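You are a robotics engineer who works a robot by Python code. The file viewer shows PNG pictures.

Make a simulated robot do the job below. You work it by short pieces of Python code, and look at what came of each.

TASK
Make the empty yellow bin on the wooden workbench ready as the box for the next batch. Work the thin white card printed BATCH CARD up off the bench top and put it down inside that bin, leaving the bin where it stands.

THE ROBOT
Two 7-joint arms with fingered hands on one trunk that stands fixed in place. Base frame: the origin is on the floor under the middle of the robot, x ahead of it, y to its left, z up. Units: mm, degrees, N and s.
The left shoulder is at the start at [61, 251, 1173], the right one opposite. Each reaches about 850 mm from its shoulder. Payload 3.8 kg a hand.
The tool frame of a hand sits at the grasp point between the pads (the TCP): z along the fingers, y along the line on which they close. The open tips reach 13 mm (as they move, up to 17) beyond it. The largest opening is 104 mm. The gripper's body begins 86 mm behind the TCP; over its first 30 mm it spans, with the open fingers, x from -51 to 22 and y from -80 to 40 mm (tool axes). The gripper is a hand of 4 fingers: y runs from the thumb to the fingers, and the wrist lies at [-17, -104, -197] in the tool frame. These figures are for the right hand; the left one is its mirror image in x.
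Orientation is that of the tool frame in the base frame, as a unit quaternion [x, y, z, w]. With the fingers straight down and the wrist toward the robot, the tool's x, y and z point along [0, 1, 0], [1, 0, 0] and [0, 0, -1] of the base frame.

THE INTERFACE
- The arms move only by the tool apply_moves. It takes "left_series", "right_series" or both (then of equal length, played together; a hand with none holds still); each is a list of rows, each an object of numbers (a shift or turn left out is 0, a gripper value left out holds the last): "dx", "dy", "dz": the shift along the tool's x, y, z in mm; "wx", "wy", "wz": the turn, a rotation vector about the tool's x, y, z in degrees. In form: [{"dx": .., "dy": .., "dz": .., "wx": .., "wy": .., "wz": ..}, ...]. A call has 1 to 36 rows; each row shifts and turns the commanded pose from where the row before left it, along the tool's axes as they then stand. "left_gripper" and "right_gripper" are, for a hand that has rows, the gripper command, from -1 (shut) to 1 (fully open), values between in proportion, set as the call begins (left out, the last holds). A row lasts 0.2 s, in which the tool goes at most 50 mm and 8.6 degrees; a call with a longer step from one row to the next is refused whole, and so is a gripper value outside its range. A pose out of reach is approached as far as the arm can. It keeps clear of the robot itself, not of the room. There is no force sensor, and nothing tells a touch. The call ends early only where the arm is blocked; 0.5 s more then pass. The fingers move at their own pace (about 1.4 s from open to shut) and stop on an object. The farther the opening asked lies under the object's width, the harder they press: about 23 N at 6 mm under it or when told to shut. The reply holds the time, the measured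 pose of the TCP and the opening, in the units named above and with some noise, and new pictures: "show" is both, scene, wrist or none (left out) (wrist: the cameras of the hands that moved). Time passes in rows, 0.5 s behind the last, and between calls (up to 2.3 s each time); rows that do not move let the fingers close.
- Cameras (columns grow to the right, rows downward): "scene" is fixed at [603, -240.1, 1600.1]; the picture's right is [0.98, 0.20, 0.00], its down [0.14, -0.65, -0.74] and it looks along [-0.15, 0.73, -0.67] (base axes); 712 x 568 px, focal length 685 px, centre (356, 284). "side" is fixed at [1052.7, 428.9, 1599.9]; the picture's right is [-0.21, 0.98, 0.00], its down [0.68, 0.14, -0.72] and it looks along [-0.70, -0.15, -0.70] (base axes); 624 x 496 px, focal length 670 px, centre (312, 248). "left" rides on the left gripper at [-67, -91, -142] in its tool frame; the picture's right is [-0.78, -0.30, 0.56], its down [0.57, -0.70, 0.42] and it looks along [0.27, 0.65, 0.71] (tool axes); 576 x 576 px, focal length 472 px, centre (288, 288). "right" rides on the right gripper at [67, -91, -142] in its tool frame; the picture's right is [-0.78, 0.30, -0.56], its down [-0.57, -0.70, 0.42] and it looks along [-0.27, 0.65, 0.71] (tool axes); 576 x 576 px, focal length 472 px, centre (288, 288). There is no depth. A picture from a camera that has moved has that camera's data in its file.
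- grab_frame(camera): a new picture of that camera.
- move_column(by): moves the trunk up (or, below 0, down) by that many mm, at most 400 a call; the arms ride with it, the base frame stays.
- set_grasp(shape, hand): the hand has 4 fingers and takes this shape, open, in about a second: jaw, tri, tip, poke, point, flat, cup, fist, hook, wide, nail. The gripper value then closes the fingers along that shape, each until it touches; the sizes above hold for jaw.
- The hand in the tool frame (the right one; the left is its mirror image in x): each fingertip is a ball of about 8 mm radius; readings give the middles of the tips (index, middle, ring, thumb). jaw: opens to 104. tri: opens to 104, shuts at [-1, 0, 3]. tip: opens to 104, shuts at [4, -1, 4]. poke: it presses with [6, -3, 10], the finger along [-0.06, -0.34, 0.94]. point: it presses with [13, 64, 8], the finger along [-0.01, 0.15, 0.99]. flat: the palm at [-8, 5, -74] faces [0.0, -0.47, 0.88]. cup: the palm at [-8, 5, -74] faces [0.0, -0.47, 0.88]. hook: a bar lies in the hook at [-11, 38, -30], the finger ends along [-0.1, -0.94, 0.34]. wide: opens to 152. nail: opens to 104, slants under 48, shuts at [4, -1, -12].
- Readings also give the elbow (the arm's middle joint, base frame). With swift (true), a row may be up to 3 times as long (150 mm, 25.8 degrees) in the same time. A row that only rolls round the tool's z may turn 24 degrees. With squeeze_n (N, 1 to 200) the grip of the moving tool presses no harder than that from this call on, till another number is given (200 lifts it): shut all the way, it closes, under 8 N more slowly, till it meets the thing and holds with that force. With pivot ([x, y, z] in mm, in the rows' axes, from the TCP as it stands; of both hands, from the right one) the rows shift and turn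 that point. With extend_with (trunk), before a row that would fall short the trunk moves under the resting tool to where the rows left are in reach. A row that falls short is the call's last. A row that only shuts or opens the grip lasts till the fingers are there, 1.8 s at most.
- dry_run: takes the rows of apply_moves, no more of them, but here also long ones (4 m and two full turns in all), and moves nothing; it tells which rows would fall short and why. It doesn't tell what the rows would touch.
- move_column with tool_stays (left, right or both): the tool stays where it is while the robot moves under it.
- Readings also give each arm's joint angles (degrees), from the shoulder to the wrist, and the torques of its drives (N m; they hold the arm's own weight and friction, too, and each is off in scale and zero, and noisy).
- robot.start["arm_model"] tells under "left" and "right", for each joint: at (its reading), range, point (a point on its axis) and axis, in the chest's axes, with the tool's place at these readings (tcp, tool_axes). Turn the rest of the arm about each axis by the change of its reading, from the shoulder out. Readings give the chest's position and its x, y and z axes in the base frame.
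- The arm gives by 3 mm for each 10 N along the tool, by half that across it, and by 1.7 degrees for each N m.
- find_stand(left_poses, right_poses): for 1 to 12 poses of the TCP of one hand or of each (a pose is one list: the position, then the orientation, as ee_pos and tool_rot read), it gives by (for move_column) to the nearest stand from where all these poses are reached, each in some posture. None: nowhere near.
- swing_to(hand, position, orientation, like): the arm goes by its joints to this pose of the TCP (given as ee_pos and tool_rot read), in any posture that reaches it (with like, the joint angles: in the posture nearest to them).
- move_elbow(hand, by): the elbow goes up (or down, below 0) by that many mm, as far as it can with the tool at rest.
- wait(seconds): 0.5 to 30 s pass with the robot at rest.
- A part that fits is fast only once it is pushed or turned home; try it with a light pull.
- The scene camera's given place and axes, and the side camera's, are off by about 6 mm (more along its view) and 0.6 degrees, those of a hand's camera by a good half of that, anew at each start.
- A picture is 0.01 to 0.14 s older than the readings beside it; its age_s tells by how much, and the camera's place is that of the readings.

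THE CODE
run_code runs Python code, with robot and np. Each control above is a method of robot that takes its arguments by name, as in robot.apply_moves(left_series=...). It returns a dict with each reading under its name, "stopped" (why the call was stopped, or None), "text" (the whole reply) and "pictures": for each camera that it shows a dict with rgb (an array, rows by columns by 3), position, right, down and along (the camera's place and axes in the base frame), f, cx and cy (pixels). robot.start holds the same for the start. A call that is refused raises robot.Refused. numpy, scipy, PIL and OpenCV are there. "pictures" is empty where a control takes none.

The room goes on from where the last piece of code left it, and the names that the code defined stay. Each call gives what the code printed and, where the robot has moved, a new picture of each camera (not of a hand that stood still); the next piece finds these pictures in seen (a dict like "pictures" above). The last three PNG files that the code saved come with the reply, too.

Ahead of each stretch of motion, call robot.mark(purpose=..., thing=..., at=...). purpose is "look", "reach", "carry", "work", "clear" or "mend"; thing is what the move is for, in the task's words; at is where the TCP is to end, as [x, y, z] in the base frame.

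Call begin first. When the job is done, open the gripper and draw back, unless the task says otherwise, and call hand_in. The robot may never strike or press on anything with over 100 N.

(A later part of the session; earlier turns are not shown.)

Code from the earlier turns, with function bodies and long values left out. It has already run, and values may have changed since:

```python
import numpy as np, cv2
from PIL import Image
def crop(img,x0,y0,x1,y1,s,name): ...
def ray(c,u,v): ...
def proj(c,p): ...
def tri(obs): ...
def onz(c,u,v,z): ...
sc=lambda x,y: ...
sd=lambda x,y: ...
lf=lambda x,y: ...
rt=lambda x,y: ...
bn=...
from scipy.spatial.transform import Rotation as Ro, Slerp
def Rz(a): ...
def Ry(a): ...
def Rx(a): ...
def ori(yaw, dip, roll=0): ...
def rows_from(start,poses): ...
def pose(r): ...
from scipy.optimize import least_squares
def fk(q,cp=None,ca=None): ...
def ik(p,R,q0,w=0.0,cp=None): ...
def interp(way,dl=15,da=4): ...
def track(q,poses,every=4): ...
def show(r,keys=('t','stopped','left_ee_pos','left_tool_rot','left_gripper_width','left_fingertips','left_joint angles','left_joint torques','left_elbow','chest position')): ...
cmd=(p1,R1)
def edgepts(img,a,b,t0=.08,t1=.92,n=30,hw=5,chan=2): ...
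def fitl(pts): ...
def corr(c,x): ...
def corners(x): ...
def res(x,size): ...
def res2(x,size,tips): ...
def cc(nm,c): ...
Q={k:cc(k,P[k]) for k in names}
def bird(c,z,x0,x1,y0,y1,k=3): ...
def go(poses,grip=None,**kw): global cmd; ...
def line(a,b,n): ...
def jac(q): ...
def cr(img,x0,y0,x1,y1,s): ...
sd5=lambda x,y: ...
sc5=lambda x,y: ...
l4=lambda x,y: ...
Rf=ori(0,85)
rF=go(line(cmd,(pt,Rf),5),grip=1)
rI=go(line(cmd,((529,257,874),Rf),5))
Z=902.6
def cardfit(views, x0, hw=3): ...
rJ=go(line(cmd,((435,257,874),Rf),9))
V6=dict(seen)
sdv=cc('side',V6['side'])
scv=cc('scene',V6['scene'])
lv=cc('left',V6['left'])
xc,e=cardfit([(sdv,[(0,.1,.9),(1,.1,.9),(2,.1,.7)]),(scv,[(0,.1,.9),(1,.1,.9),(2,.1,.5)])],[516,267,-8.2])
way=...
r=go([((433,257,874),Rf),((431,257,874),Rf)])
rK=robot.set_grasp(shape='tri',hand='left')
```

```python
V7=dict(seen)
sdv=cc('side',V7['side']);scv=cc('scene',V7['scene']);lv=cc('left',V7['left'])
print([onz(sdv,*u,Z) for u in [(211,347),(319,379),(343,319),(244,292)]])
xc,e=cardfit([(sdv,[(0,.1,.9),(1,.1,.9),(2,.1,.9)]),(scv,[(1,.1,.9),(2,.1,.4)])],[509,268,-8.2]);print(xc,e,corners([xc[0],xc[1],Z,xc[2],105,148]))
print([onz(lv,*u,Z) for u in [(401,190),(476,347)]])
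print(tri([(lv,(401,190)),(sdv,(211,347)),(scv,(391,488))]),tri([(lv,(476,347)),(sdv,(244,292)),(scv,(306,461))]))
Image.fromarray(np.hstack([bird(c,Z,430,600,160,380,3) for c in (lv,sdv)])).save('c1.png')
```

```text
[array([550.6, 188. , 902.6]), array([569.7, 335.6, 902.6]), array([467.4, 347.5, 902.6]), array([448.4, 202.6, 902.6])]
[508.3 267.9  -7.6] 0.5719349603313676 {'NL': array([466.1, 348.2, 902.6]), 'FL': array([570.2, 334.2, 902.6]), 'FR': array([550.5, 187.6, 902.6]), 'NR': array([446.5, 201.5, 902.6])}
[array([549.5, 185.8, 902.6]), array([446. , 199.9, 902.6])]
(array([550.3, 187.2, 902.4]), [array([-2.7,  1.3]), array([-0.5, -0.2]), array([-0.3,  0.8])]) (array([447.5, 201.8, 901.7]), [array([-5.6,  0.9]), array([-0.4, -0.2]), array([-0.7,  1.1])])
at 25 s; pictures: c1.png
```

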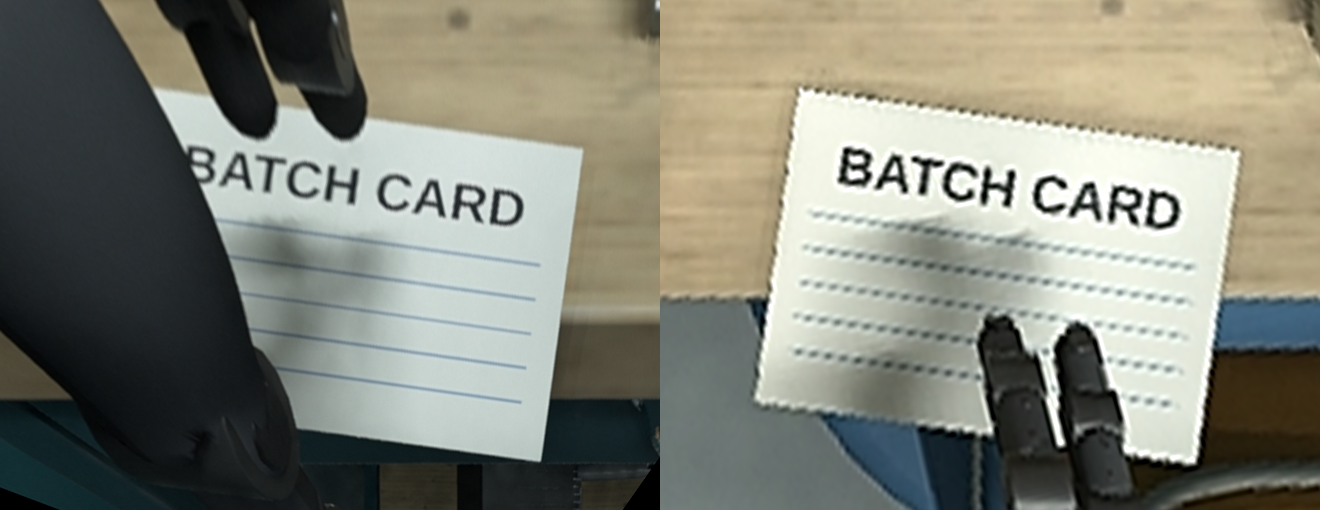

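```python
from scipy.interpolate import PchipInterpolator as Pc
def path(keys,n,ease=True):
    # keys: rows of (s,x,y,z,yaw,dip,roll)
    k=np.array(keys,float);f=Pc(k[:,0],k[:,1:]);o=[]
    for i in range(1,n+1):
        t=i/n
        if ease:t=.55*t+.45*(.5-.5*np.cos(np.pi*t))
        v=f(k[0,0]+(k[-1,0]-k[0,0])*t);o.append((v[:3],ori(*v[3:])))
    return o
def steps(ps):
    rw=rows_from(cmd,ps);return max(np.linalg.norm([r['dx'],r['dy'],r['dz']]) for r in rw),max(np.linalg.norm([r['wx'],r['wy'],r['wz']]) for r in rw)
ps=path([(0,455,263,933,0,80,0),(20,464,265,920,-2,60,0),(40,464,268,912,-4,40,0),(60,466,271,906,-6,20,0),(80,472.5,272.6,903.5,-7.7,0,0)],14)
print(steps(ps))
for p,R in ps: print(p,'thumb',p+R@[0,-44,3],'finger',p+R@[0,43,4])
d=robot.dry_run(left_series=rows_from(cmd,ps));print(d['text'])
if 'every row is in reach' in d['text']:
    robot.mark(purpose='reach',thing='batch card',at=[472.5,272.6,903.5])
    rL=go(ps,grip=0.35)
```

```text
(np.float64(4.285394522674379), np.float64(7.185175077667924))
[457.4 263.3 930.3] thumb [415.3 263.6 917. ] finger [500.1 263.  936.5]
[460.2 263.7 927.1] thumb [419.3 264.3 910.6] finger [502.3 263.1 936.6]
[462.7 264.2 923.7] thumb [423.5 265.2 903.5] finger [503.7 263.3 937.1]
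[464.  264.9 920.3] thumb [427.1 266.2 896.1] finger [503.4 263.6 937.9]
[464.  265.8 917.3] thumb [430.2 267.3 889.1] finger [501.1 264.1 939.3]
[464.  266.9 914.5] thumb [433.8 268.6 882.4] finger [498.2 264.9 940.8]
[464. 268. 912.] thumb [438.1 269.8 876.4] finger [494.6 265.9 942.4]
[464.3 269.1 909.5] thumb [443.1 270.9 870.9] finger [490.9 266.9 943.5]
[465.1 270.2 907.4] thumb [448.7 271.8 866.5] finger [487.4 268.1 944.3]
[466.1 271.1 905.9] thumb [454.4 272.3 863.4] finger [484.  269.2 945.1]
[467.5 271.7 904.9] thumb [460.3 272.5 861.4] finger [481.2 270.1 945.8]
[469.2 272.1 904.2] thumb [466.  272.5 860.2] finger [479.1 270.9 946.2]
[471.  272.4 903.7] thumb [471.2 272.4 859.6] finger [477.6 271.5 946.4]
[472.5 272.6 903.5] thumb [475.5 272.2 859.5] finger [476.5 272.1 946.5]
every row is in reach
left fingertips at the last pose, as now bent (base frame): [[473.0, 260.0, 962.0], [478.0, 283.0, 964.0], [424.0, 309.0, 896.0], [474.0, 270.0, 844.0]]
t 28.8
stopped None
left_ee_pos [471.5, 272.5, 903.5]
left_tool_rot [0.533, 0.466, 0.466, 0.531]
left_gripper_width 69.1
left_fingertips [[-11.1, 42.9, 3.5], [10.4, 41.6, 4.7], [30.1, -7.2, -54.5], [0.1, -43.9, 3.0]]
left_joint angles [-11.5, -0.9, 12.2, 102.6, -19.5, 46.0, 28.1]
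left_joint torques [4.3, 2.46, 0.62, 5.18, 0.34, 0.84, 0.05]
left_elbow [-8.2, 252.8, 858.1]
chest position [45.0, 0.8, 1173.3]
cmd [472.5 272.6 903.5] err [-1.  -0.1  0. ] [0.12, 0.13, 0.11]
tips [[473.6 260.9 946.4]
 [477.6 282.1 945.1]
 [421.4 309.5 896.5]
 [474.4 272.3 859.6]]
at 29 s; pictures: scene, left, side
```

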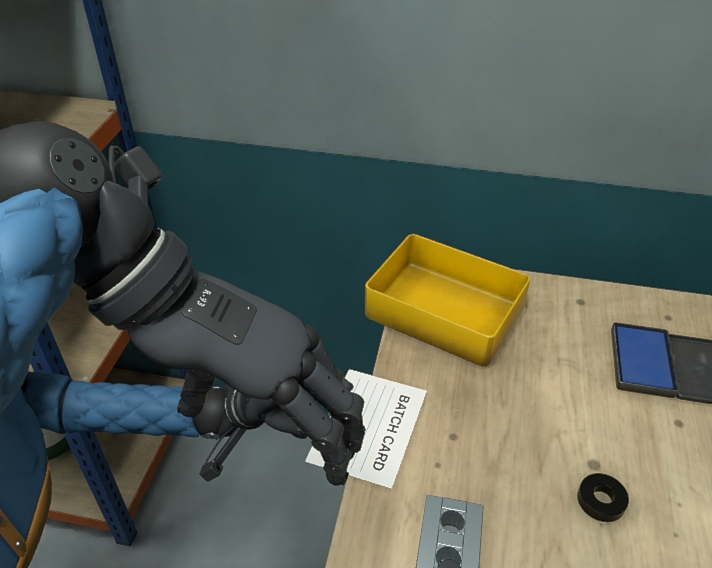

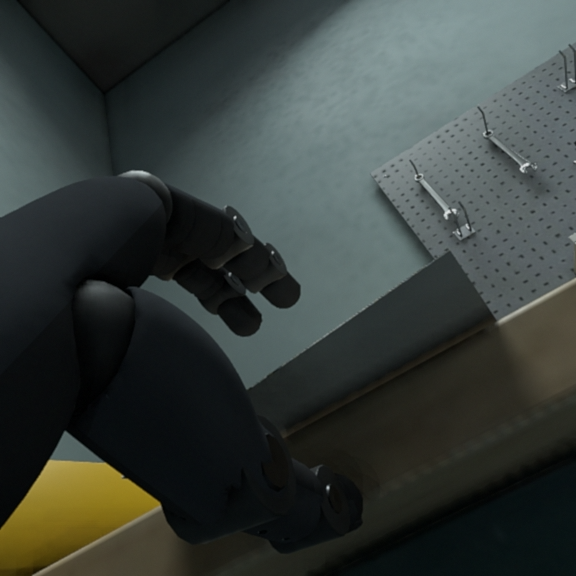

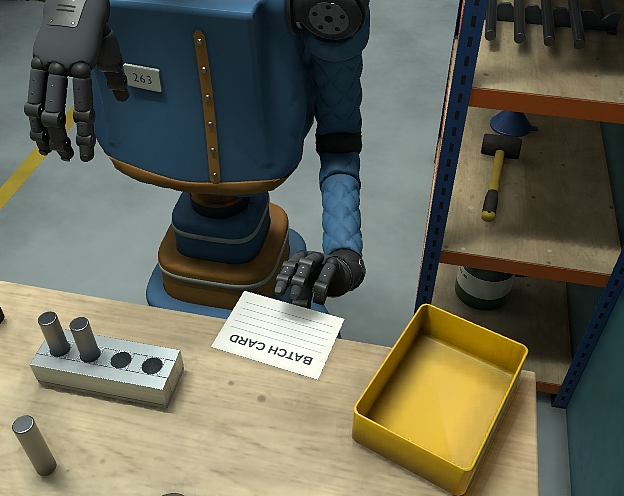

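```python
robot.mark(purpose='reach',thing='batch card',at=[472.5,272.6,903.5])
rM=go([cmd],grip=-1,squeeze_n=12)
```

```text
t 31.9
stopped None
left_ee_pos [471.7, 272.7, 903.0]
left_tool_rot [0.535, 0.465, 0.464, 0.531]
left_gripper_width 0.0
left_fingertips [[-6.4, 4.1, 4.1], [11.5, 3.5, 4.0], [29.4, -7.2, -55.0], [-0.8, -11.3, 3.0]]
left_joint angles [-11.5, -0.8, 12.3, 102.6, -19.5, 45.9, 28.2]
left_joint torques [3.98, 2.12, 0.89, 5.05, 0.45, 0.88, 0.0]
left_elbow [-8.2, 252.8, 858.1]
chest position [45.0, 0.8, 1173.3]
cmd [472.5 272.6 903.5] err [-0.8  0.1 -0.5] [0.3, -0.16, 0.15]
tips [[474.9 265.8 907.1]
 [477.3 283.5 906.5]
 [421.2 309.4 896.2]
 [474.5 271.5 891.7]]
at 32 s; pictures: scene, left, side
```

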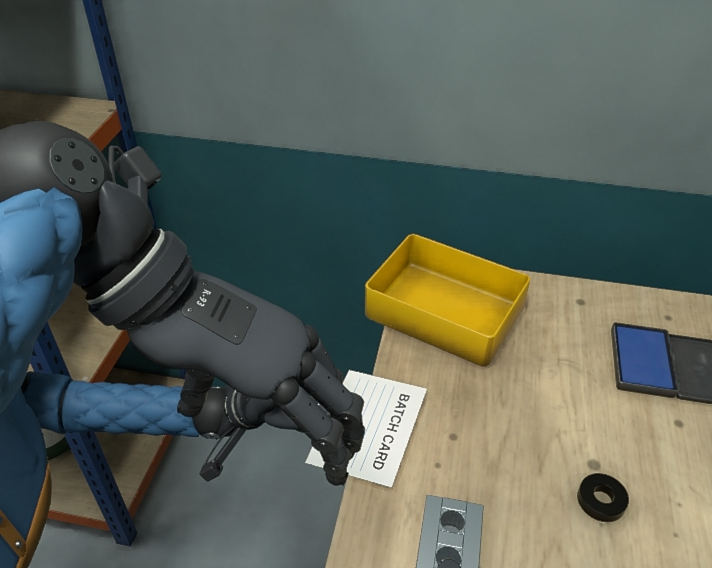

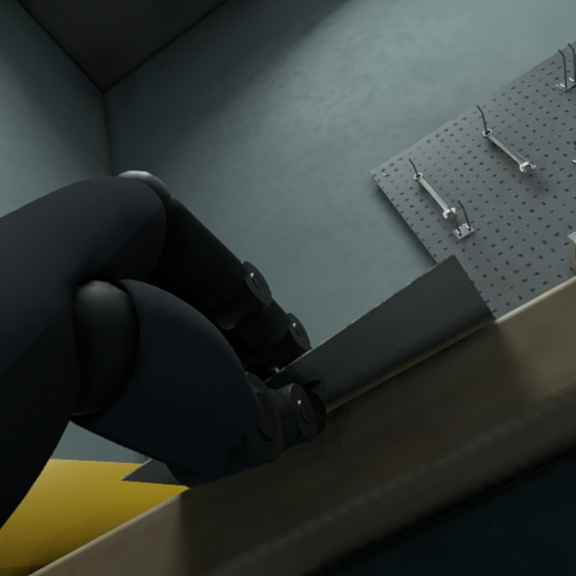

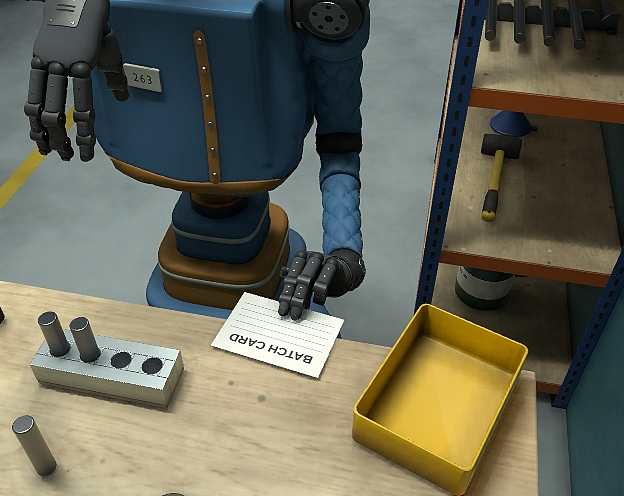

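```python
robot.mark(purpose='carry',thing='batch card',at=[575,475,975])
rN=go(line(cmd,((472.5,273,960),ori(-7.7,0)),6))
```

```text
t 33.4
stopped None
left_ee_pos [473.4, 273.1, 959.3]
left_tool_rot [0.532, 0.466, 0.464, 0.534]
left_gripper_width 0.0
left_fingertips [[-6.9, 3.0, 3.3], [11.1, 2.8, 3.4], [30.4, -4.2, -63.8], [-0.8, -11.3, 3.0]]
left_joint angles [-13.5, 6.3, 7.3, 113.7, -8.2, 34.3, 21.2]
left_joint torques [4.02, 3.49, 1.78, 5.28, 0.29, 1.13, 0.03]
left_elbow [-21.1, 288.1, 860.6]
chest position [43.2, 0.6, 1174.1]
cmd [472.5 273.  960. ] err [ 0.9  0.1 -0.7] [-0.02, -0.1, -0.23]
tips [[475.7 265.8 962.3]
 [478.3 283.6 962.1]
 [414.3 311.9 955. ]
 [476.3 271.9 948. ]]
at 33 s; pictures: scene, left, side
```

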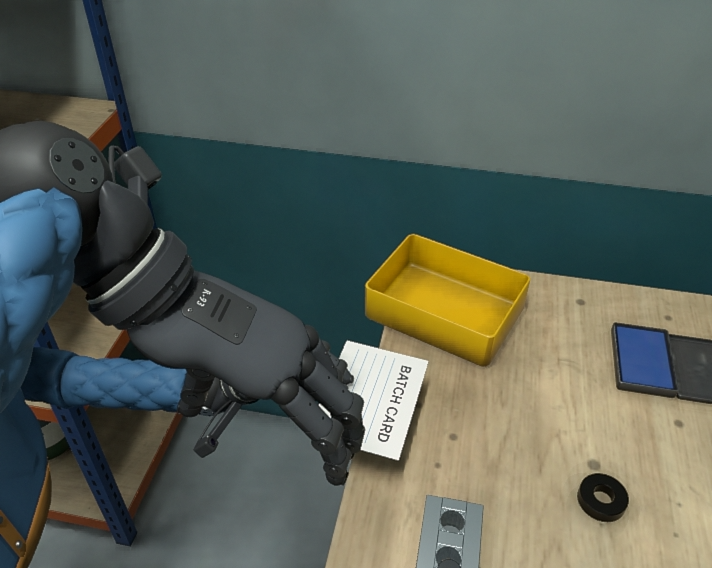

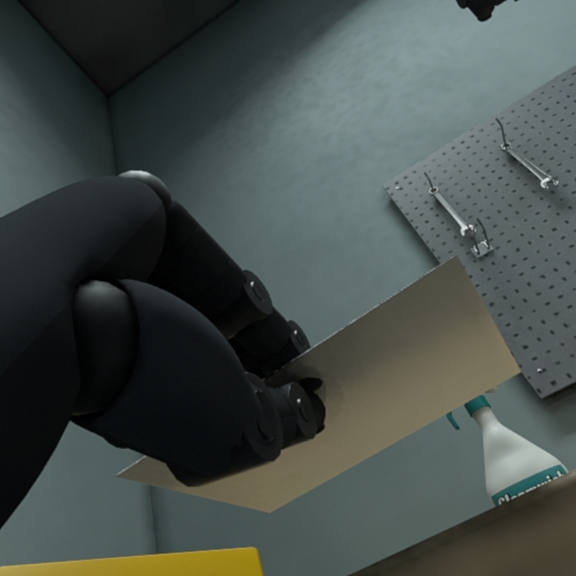

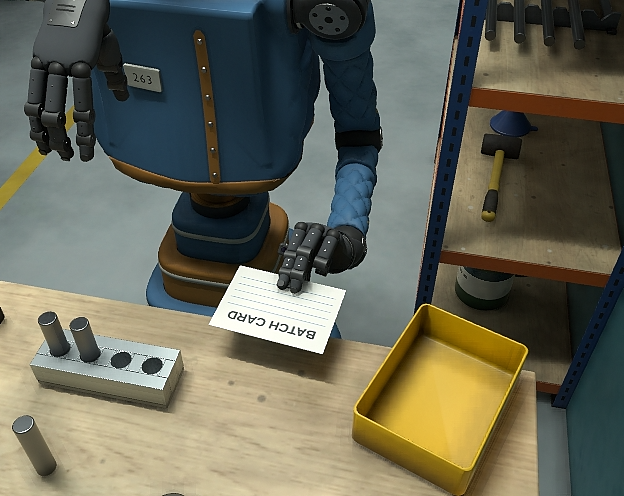

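```python
V8=dict(seen)
sdv=cc('side',V8['side']);scv=cc('scene',V8['scene']);lv=cc('left',V8['left'])
p,R=pose(rN)
W=dict(NL=tri([(sdv,(348,290)),(scv,(347,341)),(lv,(116,475))]),FL=tri([(sdv,(323,354)),(scv,(428,361)),(lv,(270,513))]),FR=tri([(sdv,(208,324)),(scv,(399,460)),(lv,(522,372))]),NR=tri([(sdv,(240,266)),(lv,(456,256))]))
CT={}
for k,v in W.items(): CT[k]=R.T@(v[0]-p);print(k,v,CT[k])
# bin: rim by edge fit in the start pictures
for k,v in bn.items():
    o=[(Q['scene'],v[0]),(Q['side'],v[1])]+([(Q['left'],v[2])] if v[2] else [])
BC=np.array([577.6,483.2]);BA=-19.3
def binview(c,z,k=4):
    u=np.array([np.cos(np.radians(BA)),np.sin(np.radians(BA))]);v=np.array([-u[1],u[0]])
    b,a=np.meshgrid(np.arange(85,-85,-1/k),np.arange(110,-110,-1/k))
    xy=BC+a[...,None]*u+b[...,None]*v
    q=np.concatenate([xy,np.full(a.shape+(1,),z)],-1)-c['position'];d=q@c['along']
    im=cv2.remap(c['rgb'],(c['cx']+c['f']*(q@c['right'])/d).astype('f4'),(c['cy']+c['f']*(q@c['down'])/d).astype('f4'),cv2.INTER_CUBIC)
    for s_ in (-70,70): cv2.line(im,(int((85-s_)*k),0),(int((85-s_)*k),220*k),(255,0,0),1)
    for s_ in (-95,95): cv2.line(im,(0,int((110-s_)*k)),(170*k,int((110-s_)*k)),(255,0,0),1)
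    return im
Image.fromarray(np.hstack([binview(c,960.5,3) for c in (sdv,scv,Q['left'])])).save('c1.png')
Image.fromarray(np.hstack([binview(c,904.,3) for c in (sdv,scv,Q['left'])])).save('c2.png')
```

```text
NL (array([465.1, 349.9, 957. ]), [array([-1.4,  0.8]), array([-0.1, -0.9]), array([-3.4,  0.5])]) [ 75.   -2.  -18.7]
FL (array([569.1, 339.2, 952.7]), [array([-0.6,  0.6]), array([-0.1,  0.3]), array([-2.1, -0.8])]) [78.5 -6.3 85.8]
FR (array([556.1, 190.8, 954.3]), [array([-0.5,  1.1]), array([-1. ,  0.6]), array([-3.9, -1.1])]) [-70.3  -5.3  93.1]
NR (array([448.1, 200.5, 954.4]), [array([-0.1, -0.3]), array([0. , 1.2])]) [-75.4  -5.2 -15.2]
at 33 s; pictures: c1.png, c2.png
```

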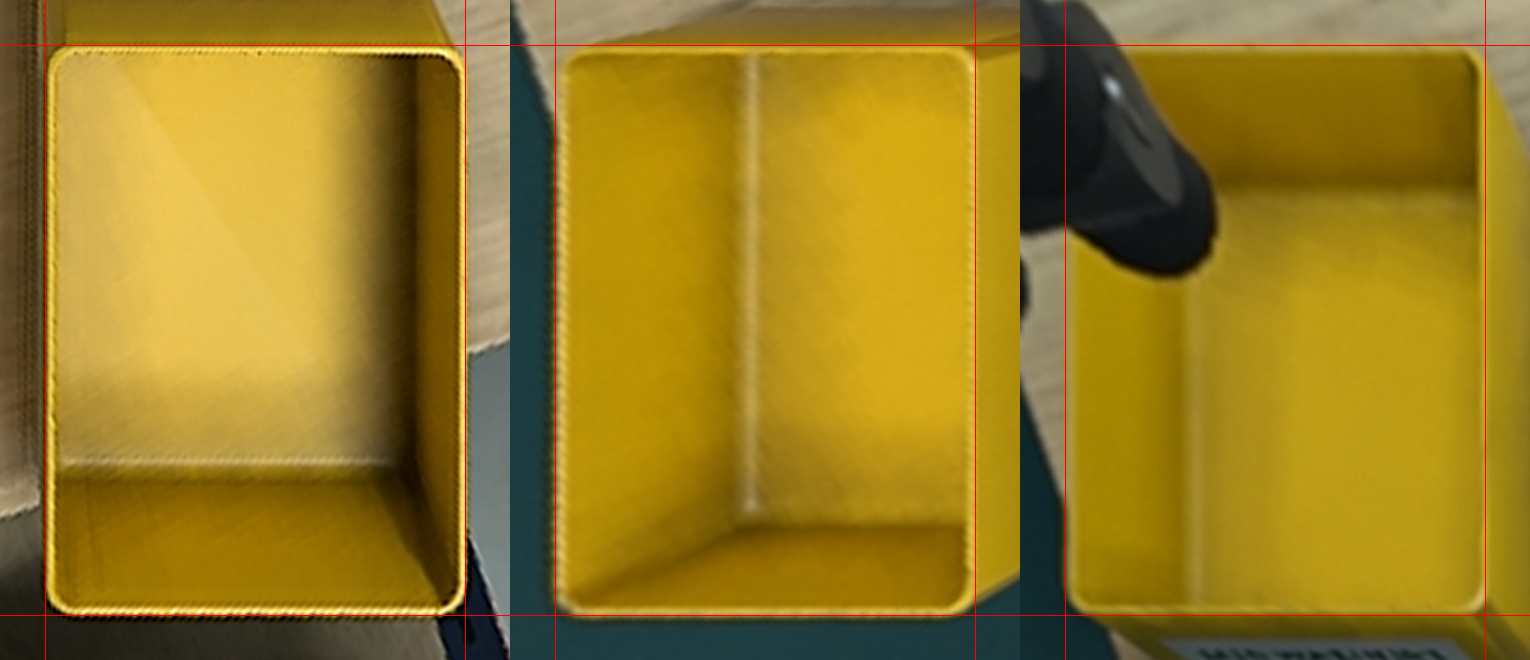

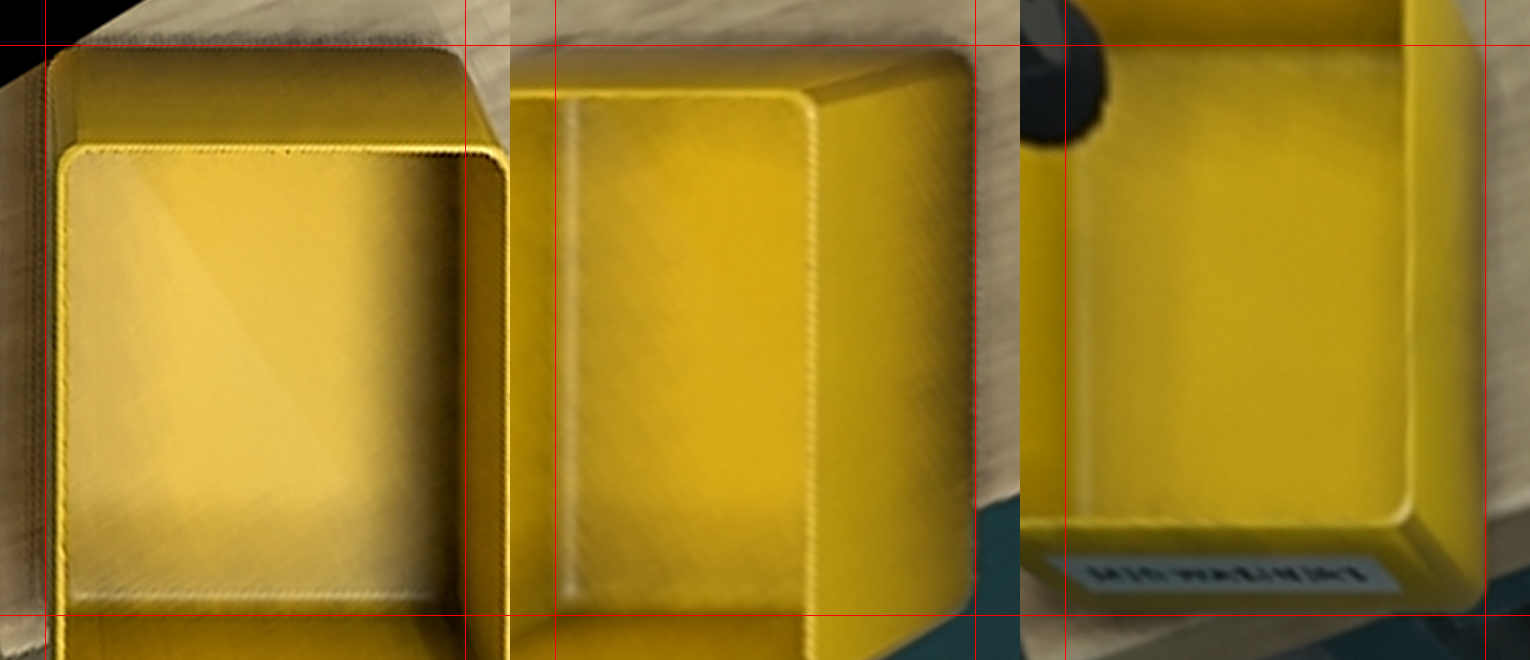

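```python
U=np.array([np.cos(np.radians(BA)),np.sin(np.radians(BA)),0]);Vv=np.array([-U[1],U[0],0]);B0=np.r_[BC,0]
CK=np.array([[75,-3,-18.5],[78.5,-5.5,86],[-70,-5.5,92],[-74,-4.5,-13.]])
def seg(a,b,n=12): return [np.array(a,float)+(np.array(b,float)-a)*t for t in np.linspace(0,1,n)]
cardpts=np.array(sum([seg(CK[i],CK[(i+1)%4]) for i in range(4)],[]))
def handpts(th=0):
    o=[]
    for x in (-15,0,15): o+=seg([x*.6,-20-th,3],[x,-33-th*.9,-15])+seg([x,-33-th*.9,-15],[x,-52-th*.6,-45])+seg([x,-52-th*.6,-45],[x,-80,-86])
    for x in (-22,15,51): o+=seg([x,-80,-86],[x,-108,-128])+seg([x,-108,-128],[x,-145,-175])
    o+=[np.array([-67+a,-91+b,-142+c]) for a in (-22,22) for b in (-22,22) for c in (-25,10)]
    return np.array(o)
def dbox(P_,lo,hi): return np.linalg.norm(np.maximum(np.maximum(np.array(lo)-P_,P_-np.array(hi)),0),axis=1).min()
def clear(p,R,pts):
    w=p+pts@R.T;b=np.c_[(w-B0)@U,(w-B0)@Vv,w[:,2]]
    walls=min(dbox(b,[-95,-70,900],[95,-67,961]),dbox(b,[-95,67,900],[95,70,961]),dbox(b,[-95,-70,900],[-92,70,961]),dbox(b,[92,-70,900],[95,70,961]))
    return np.round([dbox(w,[496,-600,780],[1100,600,902.5]),walls,dbox(w,[585,0,900],[655,166,1000])])
Rp=ori(68.4,52)
far=(CK[1]+CK[2])/2
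pp=B0+Vv*59+[0,0,904.5]-Rp@far-U*((Rp@(CK.mean(0)-far))@U);print('place',pp,(pp+CK@Rp.T-B0)@np.c_[U,Vv,[0,0,1]])
print('at place',clear(pp,Rp,cardpts),[clear(pp,Rp,handpts(t)) for t in (0,12,20,30)])
ph=pp+[0,0,22]-Vv*4
ps=path([(0,472.5,273,960,-7.7,0,0),(20,478,295,1000,3,10,0),(45,508,365,1030,27,24,0),(72,552,445,1035,53,38,0),(88,570,475,1020,64.5,47,0),(100,*ph,68.4,52,0)],19)
print(steps(ps))
q=np.array(rN['left_joint angles'])
for p,R in ps:
    q,e=ik(p,R,q,.02);print(p,'card',clear(p,R,cardpts),'hand',clear(p,R,handpts()),q,fk(q)[2][3])
d=robot.dry_run(left_series=rows_from(cmd,ps+[(pp,Rp)]));print(d['text'])
```

```text
place [581.9 490.6 978. ] [[-73.9  -2.3 990.8]
 [-74.9  60.1 906.9]
 [ 73.7  57.9 902.1]
 [ 75.1  -6.1 985.5]]
at place [  0.   7. 287.] [array([ 61.,  21., 120.]), array([ 53.,  15., 120.]), array([ 49.,  10., 120.]), array([ 42.,   3., 120.])]
(np.float64(23.897824086169056), np.float64(7.648113950691908))
[472.7 274.6 967.4] card [57. 66. 41.] hand [ 48. 136. 149.] [-13.8   6.1   7.3 116.4  -8.7  30.   20.9] [-21.4 289.4 861.1]
[473.4 277.8 975.8] card [62. 61. 43.] hand [ 56. 137. 151.] [-14.3   5.6   7.7 119.7  -9.2  25.1  20.4] [-24.2 286.7 861.6]
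[474.6 282.7 984.9] card [68. 54. 48.] hand [ 64. 138. 154.] [-14.5   4.8   8.1 123.3  -9.8  19.4  19.8] [-25.7 282.4 861.5]
[476.4 289.4 994. ] card [73. 46. 57.] hand [ 72. 138. 158.] [-14.4   3.6   8.5 126.9 -10.6  12.8  18.9] [-25.1 275.8 860.8]
[ 478.9  298.  1002.7] card [77. 38. 70.] hand [ 80. 131. 162.] [-13.6   1.8   8.9 130.4 -11.8   5.5  17.6] [-21.3 266.1 859.1]
[ 484.   311.5 1011.6] card [81. 28. 89.] hand [ 87. 120. 170.] [-11.5  -0.9   9.5 133.4 -13.8  -3.   15.7] [ -9.9 251.4 856. ]
[ 491.7  329.7 1020.3] card [ 85.  28. 111.] hand [ 94. 105. 181.] [ -7.7  -4.4  10.3 135.5 -16.8 -12.   13.4] [ 11.7 231.8 852.5]
[ 501.   350.2 1027.2] card [ 86.  29. 131.] hand [100.  90. 190.] [ -2.3  -8.7  11.4 136.2 -21.  -20.4  10.8] [ 41.8 208.7 851.5]
[ 510.4  370.  1030.5] card [ 84.  27. 146.] hand [104.  76. 173.] [  3.6 -13.1  12.9 135.3 -26.3 -26.8   8.6] [ 74.8 184.6 855.4]
[ 521.1  390.5 1032.4] card [ 81.  23. 163.] hand [107.  64. 153.] [ 10.3 -17.6  15.2 132.9 -33.  -31.3   7.2] [111.  161.2 865. ]
[ 532.6  411.4 1033.9] card [ 78.  24. 185.] hand [109.  56. 137.] [ 17.7 -21.6  18.5 129.1 -41.1 -34.1   7.5] [148.3 141.3 880.2]
[ 543.6  430.5 1034.7] card [ 75.  22. 209.] hand [114.  56. 120.] [ 24.3 -23.   20.9 124.5 -50.7 -37.6  11.5] [180.5 135.1 894.3]
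[ 552.6  446.  1035. ] card [ 71.  20. 229.] hand [115.  57. 112.] [ 30.  -23.   22.5 120.  -58.8 -41.7  15.9] [207.1 135.9 907. ]
[ 559.7  458.5 1031.7] card [ 64.  19. 245.] hand [112.  56. 110.] [ 34.9 -23.   24.5 115.4 -65.5 -45.4  19.8] [229.  136.7 919.9]
[ 565.6  468.6 1025.5] card [ 54.  16. 259.] hand [107.  53. 111.] [ 38.8 -22.6  26.3 111.  -70.5 -48.7  23.4] [246.  139.4 930.8]
[ 570.6  475.8 1019.2] card [ 45.  14. 268.] hand [101.  51. 116.] [ 41.5 -22.   27.8 107.6 -73.2 -51.2  25.9] [257.9 143.2 938.6]
[ 574.7  480.9 1012.8] card [ 37.  13. 275.] hand [ 95.  48. 121.] [ 43.4 -21.5  28.9 104.8 -74.8 -53.   27.6] [265.9 146.9 944. ]
[ 578.   484.5 1006.2] card [ 29.  12. 280.] hand [ 89.  44. 124.] [ 44.6 -20.9  29.8 102.7 -75.7 -54.3  29.1] [271.2 149.9 947.5]
[ 580.6  486.8 1000. ] card [ 22.  11. 283.] hand [ 83.  41. 126.] [ 45.4 -20.6  30.5 101.1 -76.1 -55.   30. ] [274.5 152.2 949.5]
every row is in reach
left fingertips at the last pose, as now bent (base frame): [[590.0, 492.0, 977.0], [573.0, 498.0, 977.0], [538.0, 461.0, 1025.0], [579.0, 484.0, 969.0]]
at 33 s; pictures: scene, side
```

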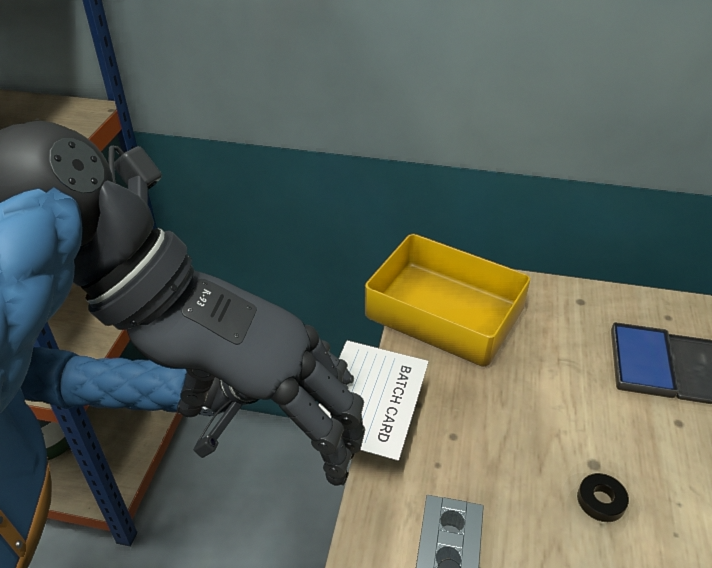

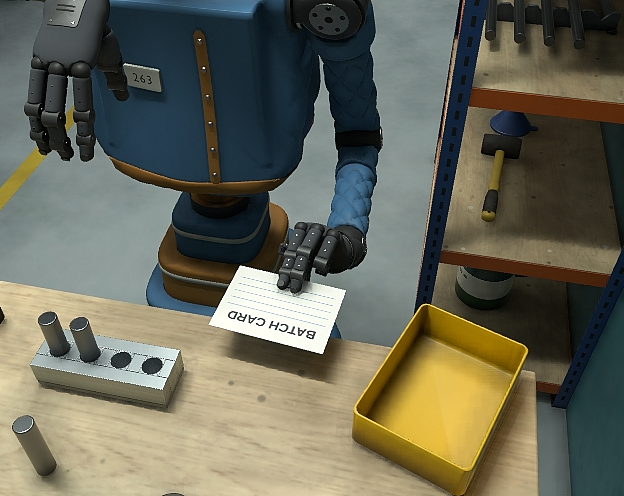

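```python
def ypr(R):
    s=least_squares(lambda a:Ro.from_matrix(ori(*a).T@R).as_rotvec(),[60,50,0]);return s.x
Rp=ori(70.7,52)@Ry(-2.4);print(ypr(Rp))
pp=B0+Vv*59+[0,0,904.5]-Rp@far-U*((Rp@(CK.mean(0)-far))@U);print('place',pp,(pp+CK@Rp.T-B0)@np.c_[U,Vv,[0,0,1]])
ph=pp+[0,0,22]-Vv*4;yp=ypr(Rp)
opts={'A':[(0,472.5,273,960,-7.7,0,0),(25,500,305,1015,-7,22,0),(48,530,365,1052,4,44,0),(72,558,440,1056,40,52,-1),(88,573,475,1035,62,52,-2.5),(100,*ph,*yp)],
      'B':[(0,472.5,273,960,-7.7,0,0),(25,500,325,1015,-7,18,0),(48,535,400,1048,8,40,0),(72,563,458,1045,44,50,-1),(88,575,479,1026,63,52,-2.5),(100,*ph,*yp)]}
for nm,k in opts.items():
    ps=path(k,22);print(nm,steps(ps))
    q=np.array(rN['left_joint angles'])
    for p,R in ps:
        q,e=ik(p,R,q,.02);print(p,'card',clear(p,R,cardpts),'hand',clear(p,R,handpts()),q,fk(q)[2][3])
    d=robot.dry_run(left_series=rows_from(cmd,ps+[(pp,Rp)]));print(d['text'])
```

```text
[66.8 51.9 -3.1]
place [581.2 490.9 978.1] [[-74.9  -3.3 988.3]
 [-74.   59.1 904.4]
 [ 74.6  58.9 904.6]
 [ 74.2  -5.  988. ]]
A (np.float64(20.012468028779246), np.float64(9.977157523581619))
[475.2 274.9 966.8] card [55. 66. 39.] hand [ 46. 132. 148.] [-13.5   7.7   7.1 116.3  -8.4  29.2  22. ] [-19.6 298.1 861.8]
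[478.5 277.7 974.4] card [58. 63. 39.] hand [ 52. 129. 148.] [-13.7   9.5   7.1 119.5  -8.3  23.4  23.1] [-20.1 308.1 863.7]
[482.4 281.7 982.9] card [62. 58. 41.] hand [ 59. 126. 149.] [-13.7  11.9   7.1 122.8  -7.9  16.7  24.5] [-19.1 321.6 866.2]
[486.8 286.9 991.9] card [65. 52. 44.] hand [ 67. 121. 151.] [-13.4  15.1   7.3 126.1  -7.1   9.3  26. ] [-15.8 339.1 869.9]
[ 491.8  293.4 1001.3] card [69. 45. 49.] hand [ 75. 115. 153.] [-12.6  19.2   7.6 129.3  -5.5   1.   27.7] [ -9.4 361.  875.5]
[ 497.3  301.2 1010.8] card [72. 38. 57.] hand [ 85. 108. 157.] [-11.3  24.1   8.1 132.1  -3.   -7.7  29.4] [  0.4 386.7 884.1]
[ 503.5  310.4 1020.5] card [74. 31. 66.] hand [ 96. 102. 162.] [ -9.3  29.7   8.7 134.5   0.5 -17.1  31.1] [ 14.3 414.8 896.3]
[ 510.4  322.8 1031.4] card [77. 24. 81.] hand [109. 102. 171.] [ -6.   35.4   9.5 136.6   4.9 -28.5  32.7] [ 34.  442.2 911.7]
[ 517.8  337.9 1041.8] card [80. 25. 99.] hand [121. 103. 182.] [ -1.2  40.5   9.7 137.7   9.5 -40.5  34.2] [ 58.3 464.7 928.4]
[ 525.3  354.3 1049.6] card [ 82.  27. 119.] hand [130.  96. 195.] [  4.4  44.    9.  137.3  12.8 -51.   35.5] [ 82.4 478.8 942.4]
[ 532.5  370.9 1052.6] card [ 81.  26. 138.] hand [134.  89. 208.] [  9.1  45.    7.6 136.1  12.9 -58.6  36.5] [101.3 482.3 948.5]
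[ 539.4  389.  1054.1] card [ 80.  24. 159.] hand [136.  83. 219.] [ 15.   43.5   4.4 134.8   8.5 -68.2  38.2] [125.1 475.2 946.9]
[ 546.2  407.9 1055.1] card [ 79.  22. 181.] hand [137.  80. 204.] [ 21.6  40.7   0.  132.5   0.9 -78.5  40. ] [154.1 461.5 943.8]
[ 552.5  425.5 1055.8] card [ 78.  20. 201.] hand [138.  80. 183.] [ 27.6  37.5  -4.3 129.   -7.9 -87.   41.7] [181.8 446.  943. ]
[ 558.2  440.4 1056. ] card [ 78.  22. 221.] hand [139.  80. 164.] [ 32.1  34.9  -7.8 124.9 -16.  -92.5  43.6] [203.3 432.8 944.5]
[ 563.4  453.2 1052.9] card [ 76.  20. 238.] hand [136.  79. 149.] [ 35.5  32.6 -10.9 119.9 -23.8 -96.5  46.1] [220.4 420.4 946.3]
[ 568.1  464.3 1046. ] card [ 69.  17. 255.] hand [129.  76. 140.] [ 38.3  30.4 -13.4 114.4 -30.8 -99.5  49.2] [234.6 408.7 948.3]
[ 571.8  472.7 1037.9] card [ 61.  16. 267.] hand [121.  71. 138.] [  39.9   28.9  -14.8  109.7  -35.2 -101.1   52. ] [243.3 400.5 949.7]
[ 574.7  478.2 1029.8] card [ 53.  17. 274.] hand [112.  66. 138.] [  40.4   28.1  -15.3  106.7  -37.3 -101.4   54. ] [246.3 396.5 949.5]
[ 576.9  482.4 1019.9] card [ 44.  15. 279.] hand [102.  58. 136.] [  40.4   27.5  -15.7  104.3  -38.9 -101.2   56.1] [247.  393.4 948.1]
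[ 578.6  485.4 1009.7] card [ 34.  14. 283.] hand [ 92.  49. 132.] [  40.    27.1  -15.9  102.4  -39.8 -100.7   57.9] [245.9 391.3 945.9]
[ 579.9  487.1 1000.1] card [ 24.  12. 284.] hand [ 83.  41. 129.] [  39.3   27.   -16.   101.4  -40.2 -100.    59.3] [243.3 390.4 943.2]
every row is in reach
left fingertips at the last pose, as now bent (base frame): [[590.0, 493.0, 977.0], [573.0, 499.0, 977.0], [537.0, 461.0, 1024.0], [579.0, 484.0, 969.0]]
B (np.float64(23.480061366289817), np.float64(9.816884377558678))
[475.  277.2 967. ] card [56. 64. 41.] hand [ 46. 130. 149.] [-13.4   7.7   7.4 115.8  -8.2  30.2  22.1] [-18.7 298.4 861.6]
[478.1 282.7 974.9] card [61. 58. 43.] hand [ 52. 125. 151.] [-13.5   9.5   7.8 118.3  -8.   25.6  23.3] [-18.7 308.3 863.3]
[481.8 289.5 983.5] card [66. 51. 48.] hand [ 58. 119. 154.] [-13.4  11.8   8.3 121.   -7.4  20.2  24.8] [-17.6 321.5 865.8]
[486.2 297.9 992.6] card [70. 43. 54.] hand [ 66. 111. 159.] [-13.2  14.9   8.9 123.7  -6.6  14.   26.5] [-15.1 338.5 869.5]
[ 491.3  307.9 1001.9] card [74. 35. 63.] hand [ 74. 102. 164.] [-12.8  18.7   9.7 126.3  -5.2   7.2  28.4] [-10.6 359.7 875.3]
[ 497.2  319.4 1011. ] card [78. 27. 74.] hand [ 83.  93. 171.] [-12.1  23.5  10.7 128.6  -3.1   0.   30.5] [ -3.9 385.1 884.3]
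[ 503.8  332.8 1020.2] card [80. 24. 88.] hand [ 93.  83. 180.] [-11.1  29.1  11.9 130.5  -0.2  -7.9  32.6] [  5.3 413.3 897.1]
[ 512.   350.1 1030.4] card [ 83.  27. 108.] hand [105.  81. 193.] [ -9.   34.5  13.2 132.6   3.2 -18.7  34.4] [ 19.5 439.8 911.9]
[ 520.9  369.5 1040. ] card [ 84.  28. 133.] hand [118.  78. 209.] [ -5.3  39.3  13.9 134.    6.4 -31.1  35.7] [ 39.6 461.  926.1]
[ 529.8  388.8 1046.6] card [ 84.  27. 155.] hand [126.  74. 224.] [ -0.2  42.3  13.1 134.1   8.3 -43.   36.8] [ 63.3 473.6 936.4]
[ 537.6  405.6 1048. ] card [ 81.  24. 174.] hand [128.  71. 231.] [  5.1  42.8  11.1 133.2   7.2 -52.5  37.5] [ 85.3 474.6 938.6]
[ 545.   421.2 1047.7] card [ 77.  19. 191.] hand [129.  70. 215.] [ 11.7  40.5   7.2 132.1   1.7 -63.2  38.5] [113.2 463.8 933.2]
[ 551.8  435.7 1047. ] card [ 74.  18. 206.] hand [129.  70. 195.] [ 18.9  36.9   2.5 129.8  -6.7 -73.9  39.5] [145.9 446.  927.4]
[ 558.   448.2 1046.1] card [ 71.  16. 222.] hand [128.  71. 171.] [ 25.2  33.2  -1.9 126.1 -15.7 -82.5  40.7] [176.7 427.1 925.7]
[ 563.1  458.3 1045. ] card [ 69.  14. 238.] hand [127.  72. 154.] [ 30.   30.2  -5.1 121.7 -23.3 -88.3  42.2] [200.6 411.6 927.6]
[ 567.5  466.2 1041.5] card [ 65.  13. 251.] hand [124.  72. 143.] [ 33.8  27.7  -7.6 117.  -30.2 -92.5  44.3] [219.5 397.9 930.5]
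[ 571.3  472.6 1035.3] card [ 59.  14. 263.] hand [118.  68. 137.] [ 36.6  25.5  -9.5 111.9 -36.2 -95.6  47.1] [234.3 385.9 933.7]
[ 574.1  477.5 1028.5] card [ 52.  16. 271.] hand [111.  64. 137.] [ 38.3  24.1 -10.6 107.9 -40.  -97.3  49.6] [242.9 378.1 935.9]
[ 576.2  481.1 1021.8] card [ 45.  15. 277.] hand [104.  59. 136.] [ 38.8  23.5 -11.  105.4 -41.9 -97.6  51.5] [245.6 374.7 936.1]
[ 577.9  483.8 1014.4] card [ 38.  14. 280.] hand [ 97.  53. 133.] [ 38.9  23.  -11.3 103.5 -43.2 -97.6  53.2] [246.4 372.1 935.5]
[ 579.1  485.8 1007. ] card [ 31.  13. 283.] hand [ 90.  47. 131.] [ 38.6  22.7 -11.4 102.1 -44.  -97.3  54.6] [245.7 370.6 934.1]
[ 579.9  487.1 1000.1] card [ 24.  12. 284.] hand [ 83.  41. 129.] [ 38.1  22.6 -11.5 101.3 -44.4 -96.7  55.7] [243.8 370.  932.3]
every row is in reach
left fingertips at the last pose, as now bent (base frame): [[590.0, 493.0, 977.0], [573.0, 499.0, 977.0], [537.0, 461.0, 1024.0], [579.0, 484.0, 969.0]]
at 33 s; pictures: scene, side
```

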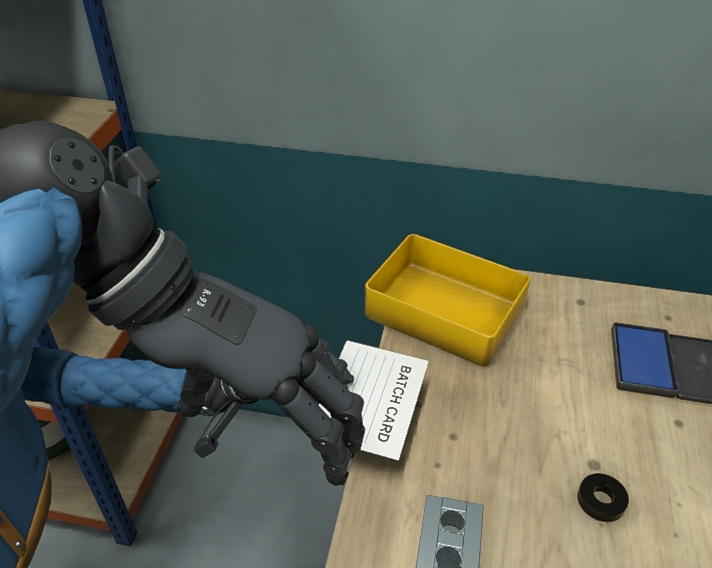

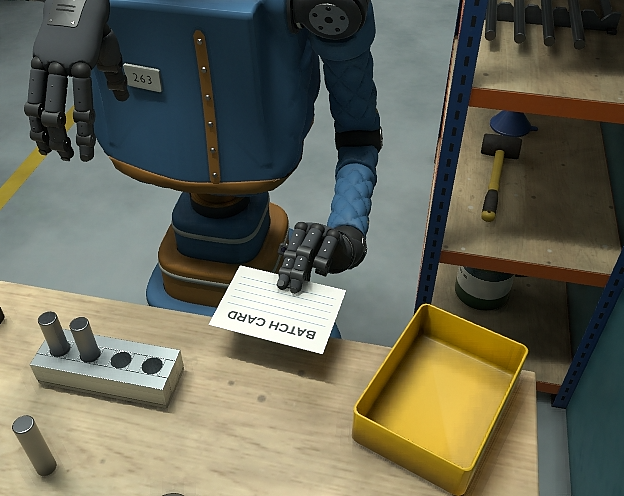

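```python
ph=pp+[0,0,36]-Vv*9
ps=path([(0,472.5,273,960,-7.7,0,0),(27,498,312,1018,-4,20,0),(52,532,380,1052,14,39,0),(76,560,446,1050,44,49,-1.5),(90,573,472,1032,60,51.5,-2.6),(100,*ph,*yp)],22)
print(steps(ps));q=np.array(rN['left_joint angles']);mc=[]
for p,R in ps:
    q,e=ik(p,R,q,.02);mc.append(np.r_[clear(p,R,cardpts),clear(p,R,handpts()),fk(q)[2][3]])
mc=np.array(mc);print(mc.min(0));print(mc[::3,6:])
d=robot.dry_run(left_series=rows_from(cmd,ps+[(pp,Rp)]));print(d['text'])
if 'every row is in reach' in d['text'] and steps(ps)[1]<8.55 and mc[:,1].min()>14 and mc[:,7].min()>250:
    robot.mark(purpose='carry',thing='batch card',at=pp.round().tolist())
    rO=go(ps)
```

```text
(np.float64(20.330453555814135), np.float64(8.058879589197472))
[ 38.   12.   40.   47.   52.  132.  -20.7 297.5 861.8]
[[-19.7 297.5 861.8]
 [-18.2 329.1 867.8]
 [  4.2 380.3 880.4]
 [ 68.9 414.  892. ]
 [146.7 393.6 893.9]
 [213.2 356.5 906.1]
 [243.7 335.4 918.1]
 [252.1 327.7 921.8]]
every row is in reach
left fingertips at the last pose, as now bent (base frame): [[590.0, 493.0, 977.0], [572.0, 499.0, 977.0], [536.0, 461.0, 1024.0], [579.0, 484.0, 969.0]]
at 33 s; pictures: scene, side
```

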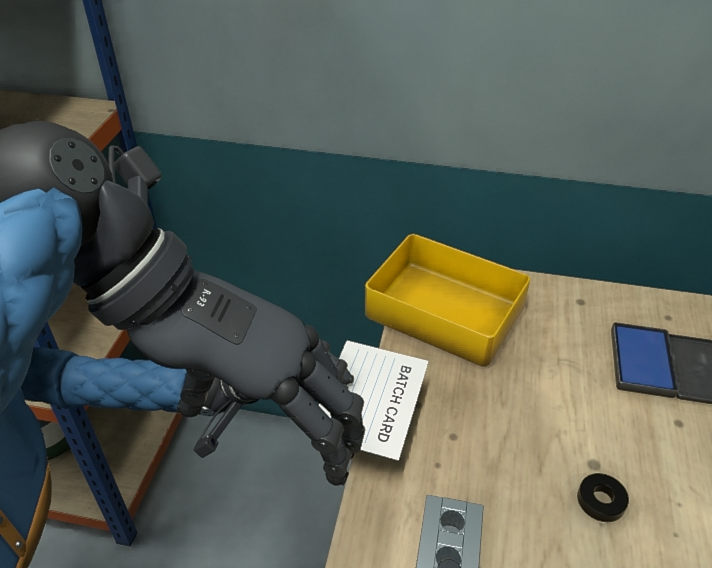

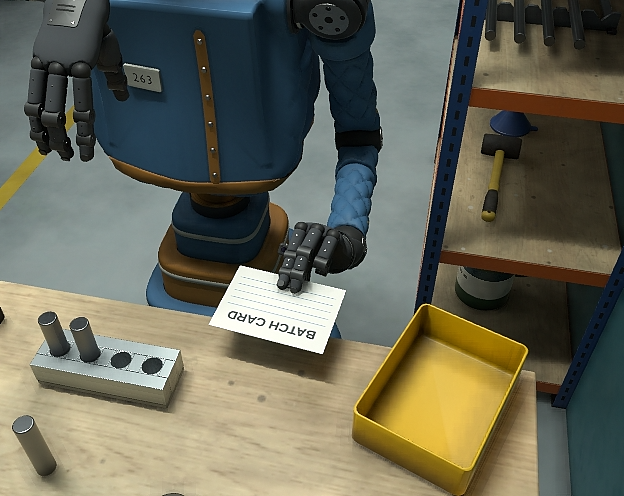

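```python
ps=path([(0,472.5,273,960,-7.7,0,0),(27,498,312,1022,-4,20,0),(52,534,382,1058,14,39,0),(76,563,448,1060,44,49,-1.5),(90,574,472,1040,61,51.5,-2.6),(100,*ph,*yp)],22)
print(steps(ps));q=np.array(rN['left_joint angles']);mc=[]
for p,R in ps:
    q,e=ik(p,R,q,.02);mc.append(np.r_[clear(p,R,cardpts),clear(p,R,handpts()),fk(q)[2][3]])
mc=np.array(mc);print(mc[:,1],mc.min(0))
d=robot.dry_run(left_series=rows_from(cmd,ps+[(pp,Rp)]));print(d['text'])
if 'every row is in reach' in d['text'] and steps(ps)[1]<8.55 and mc[:,1].min()>14 and mc[:,7].min()>250:
    robot.mark(purpose='carry',thing='batch card',at=pp.round().tolist())
    rO=go(ps)
```

```text
(np.float64(21.177949916744453), np.float64(8.008690147140259))
[66. 62. 57. 51. 45. 38. 33. 32. 35. 38. 38. 35. 32. 29. 28. 27. 23. 17. 14. 15. 16. 17.] [ 38.   14.   40.   47.   52.  132.  -20.8 297.6 861.8]
every row is in reach
left fingertips at the last pose, as now bent (base frame): [[590.0, 493.0, 977.0], [573.0, 498.0, 977.0], [537.0, 461.0, 1024.0], [579.0, 484.0, 969.0]]
at 33 s; pictures: scene, side
```

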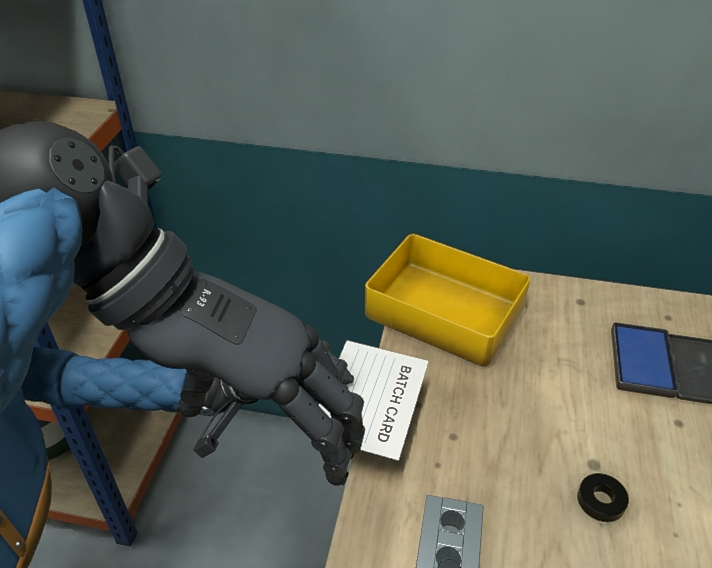

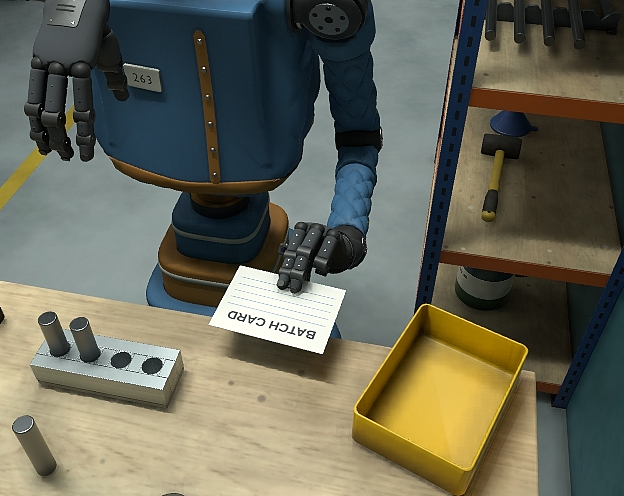

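```python
robot.mark(purpose='carry',thing='batch card',at=pp.round().tolist())
rO=go(ps)
```

```text
t 38.4
stopped None
left_ee_pos [577.7, 482.3, 1012.7]
left_tool_rot [0.168, 0.931, 0.316, 0.076]
left_gripper_width 0.0
left_fingertips [[-6.9, 3.0, 3.3], [11.2, 3.0, 3.3], [29.9, -3.5, -63.7], [-0.8, -11.3, 3.0]]
left_joint angles [37.7, 15.1, -4.5, 103.9, -50.7, -92.6, 47.9]
left_joint torques [18.18, 4.24, 1.74, 3.84, -1.14, 1.11, 0.06]
left_elbow [249.4, 331.5, 925.5]
chest position [45.8, 1.3, 1174.7]
cmd [ 578.2  482.4 1014.1] err [-0.5 -0.1 -1.4] [0.16, -0.33, 0.21]
tips [[ 585.7  483.9 1012.2]
 [ 568.9  490.4 1011.5]
 [ 533.1  454.6 1059.7]
 [ 576.2  475.3 1003.4]]
at 38 s; pictures: scene, left, side
```

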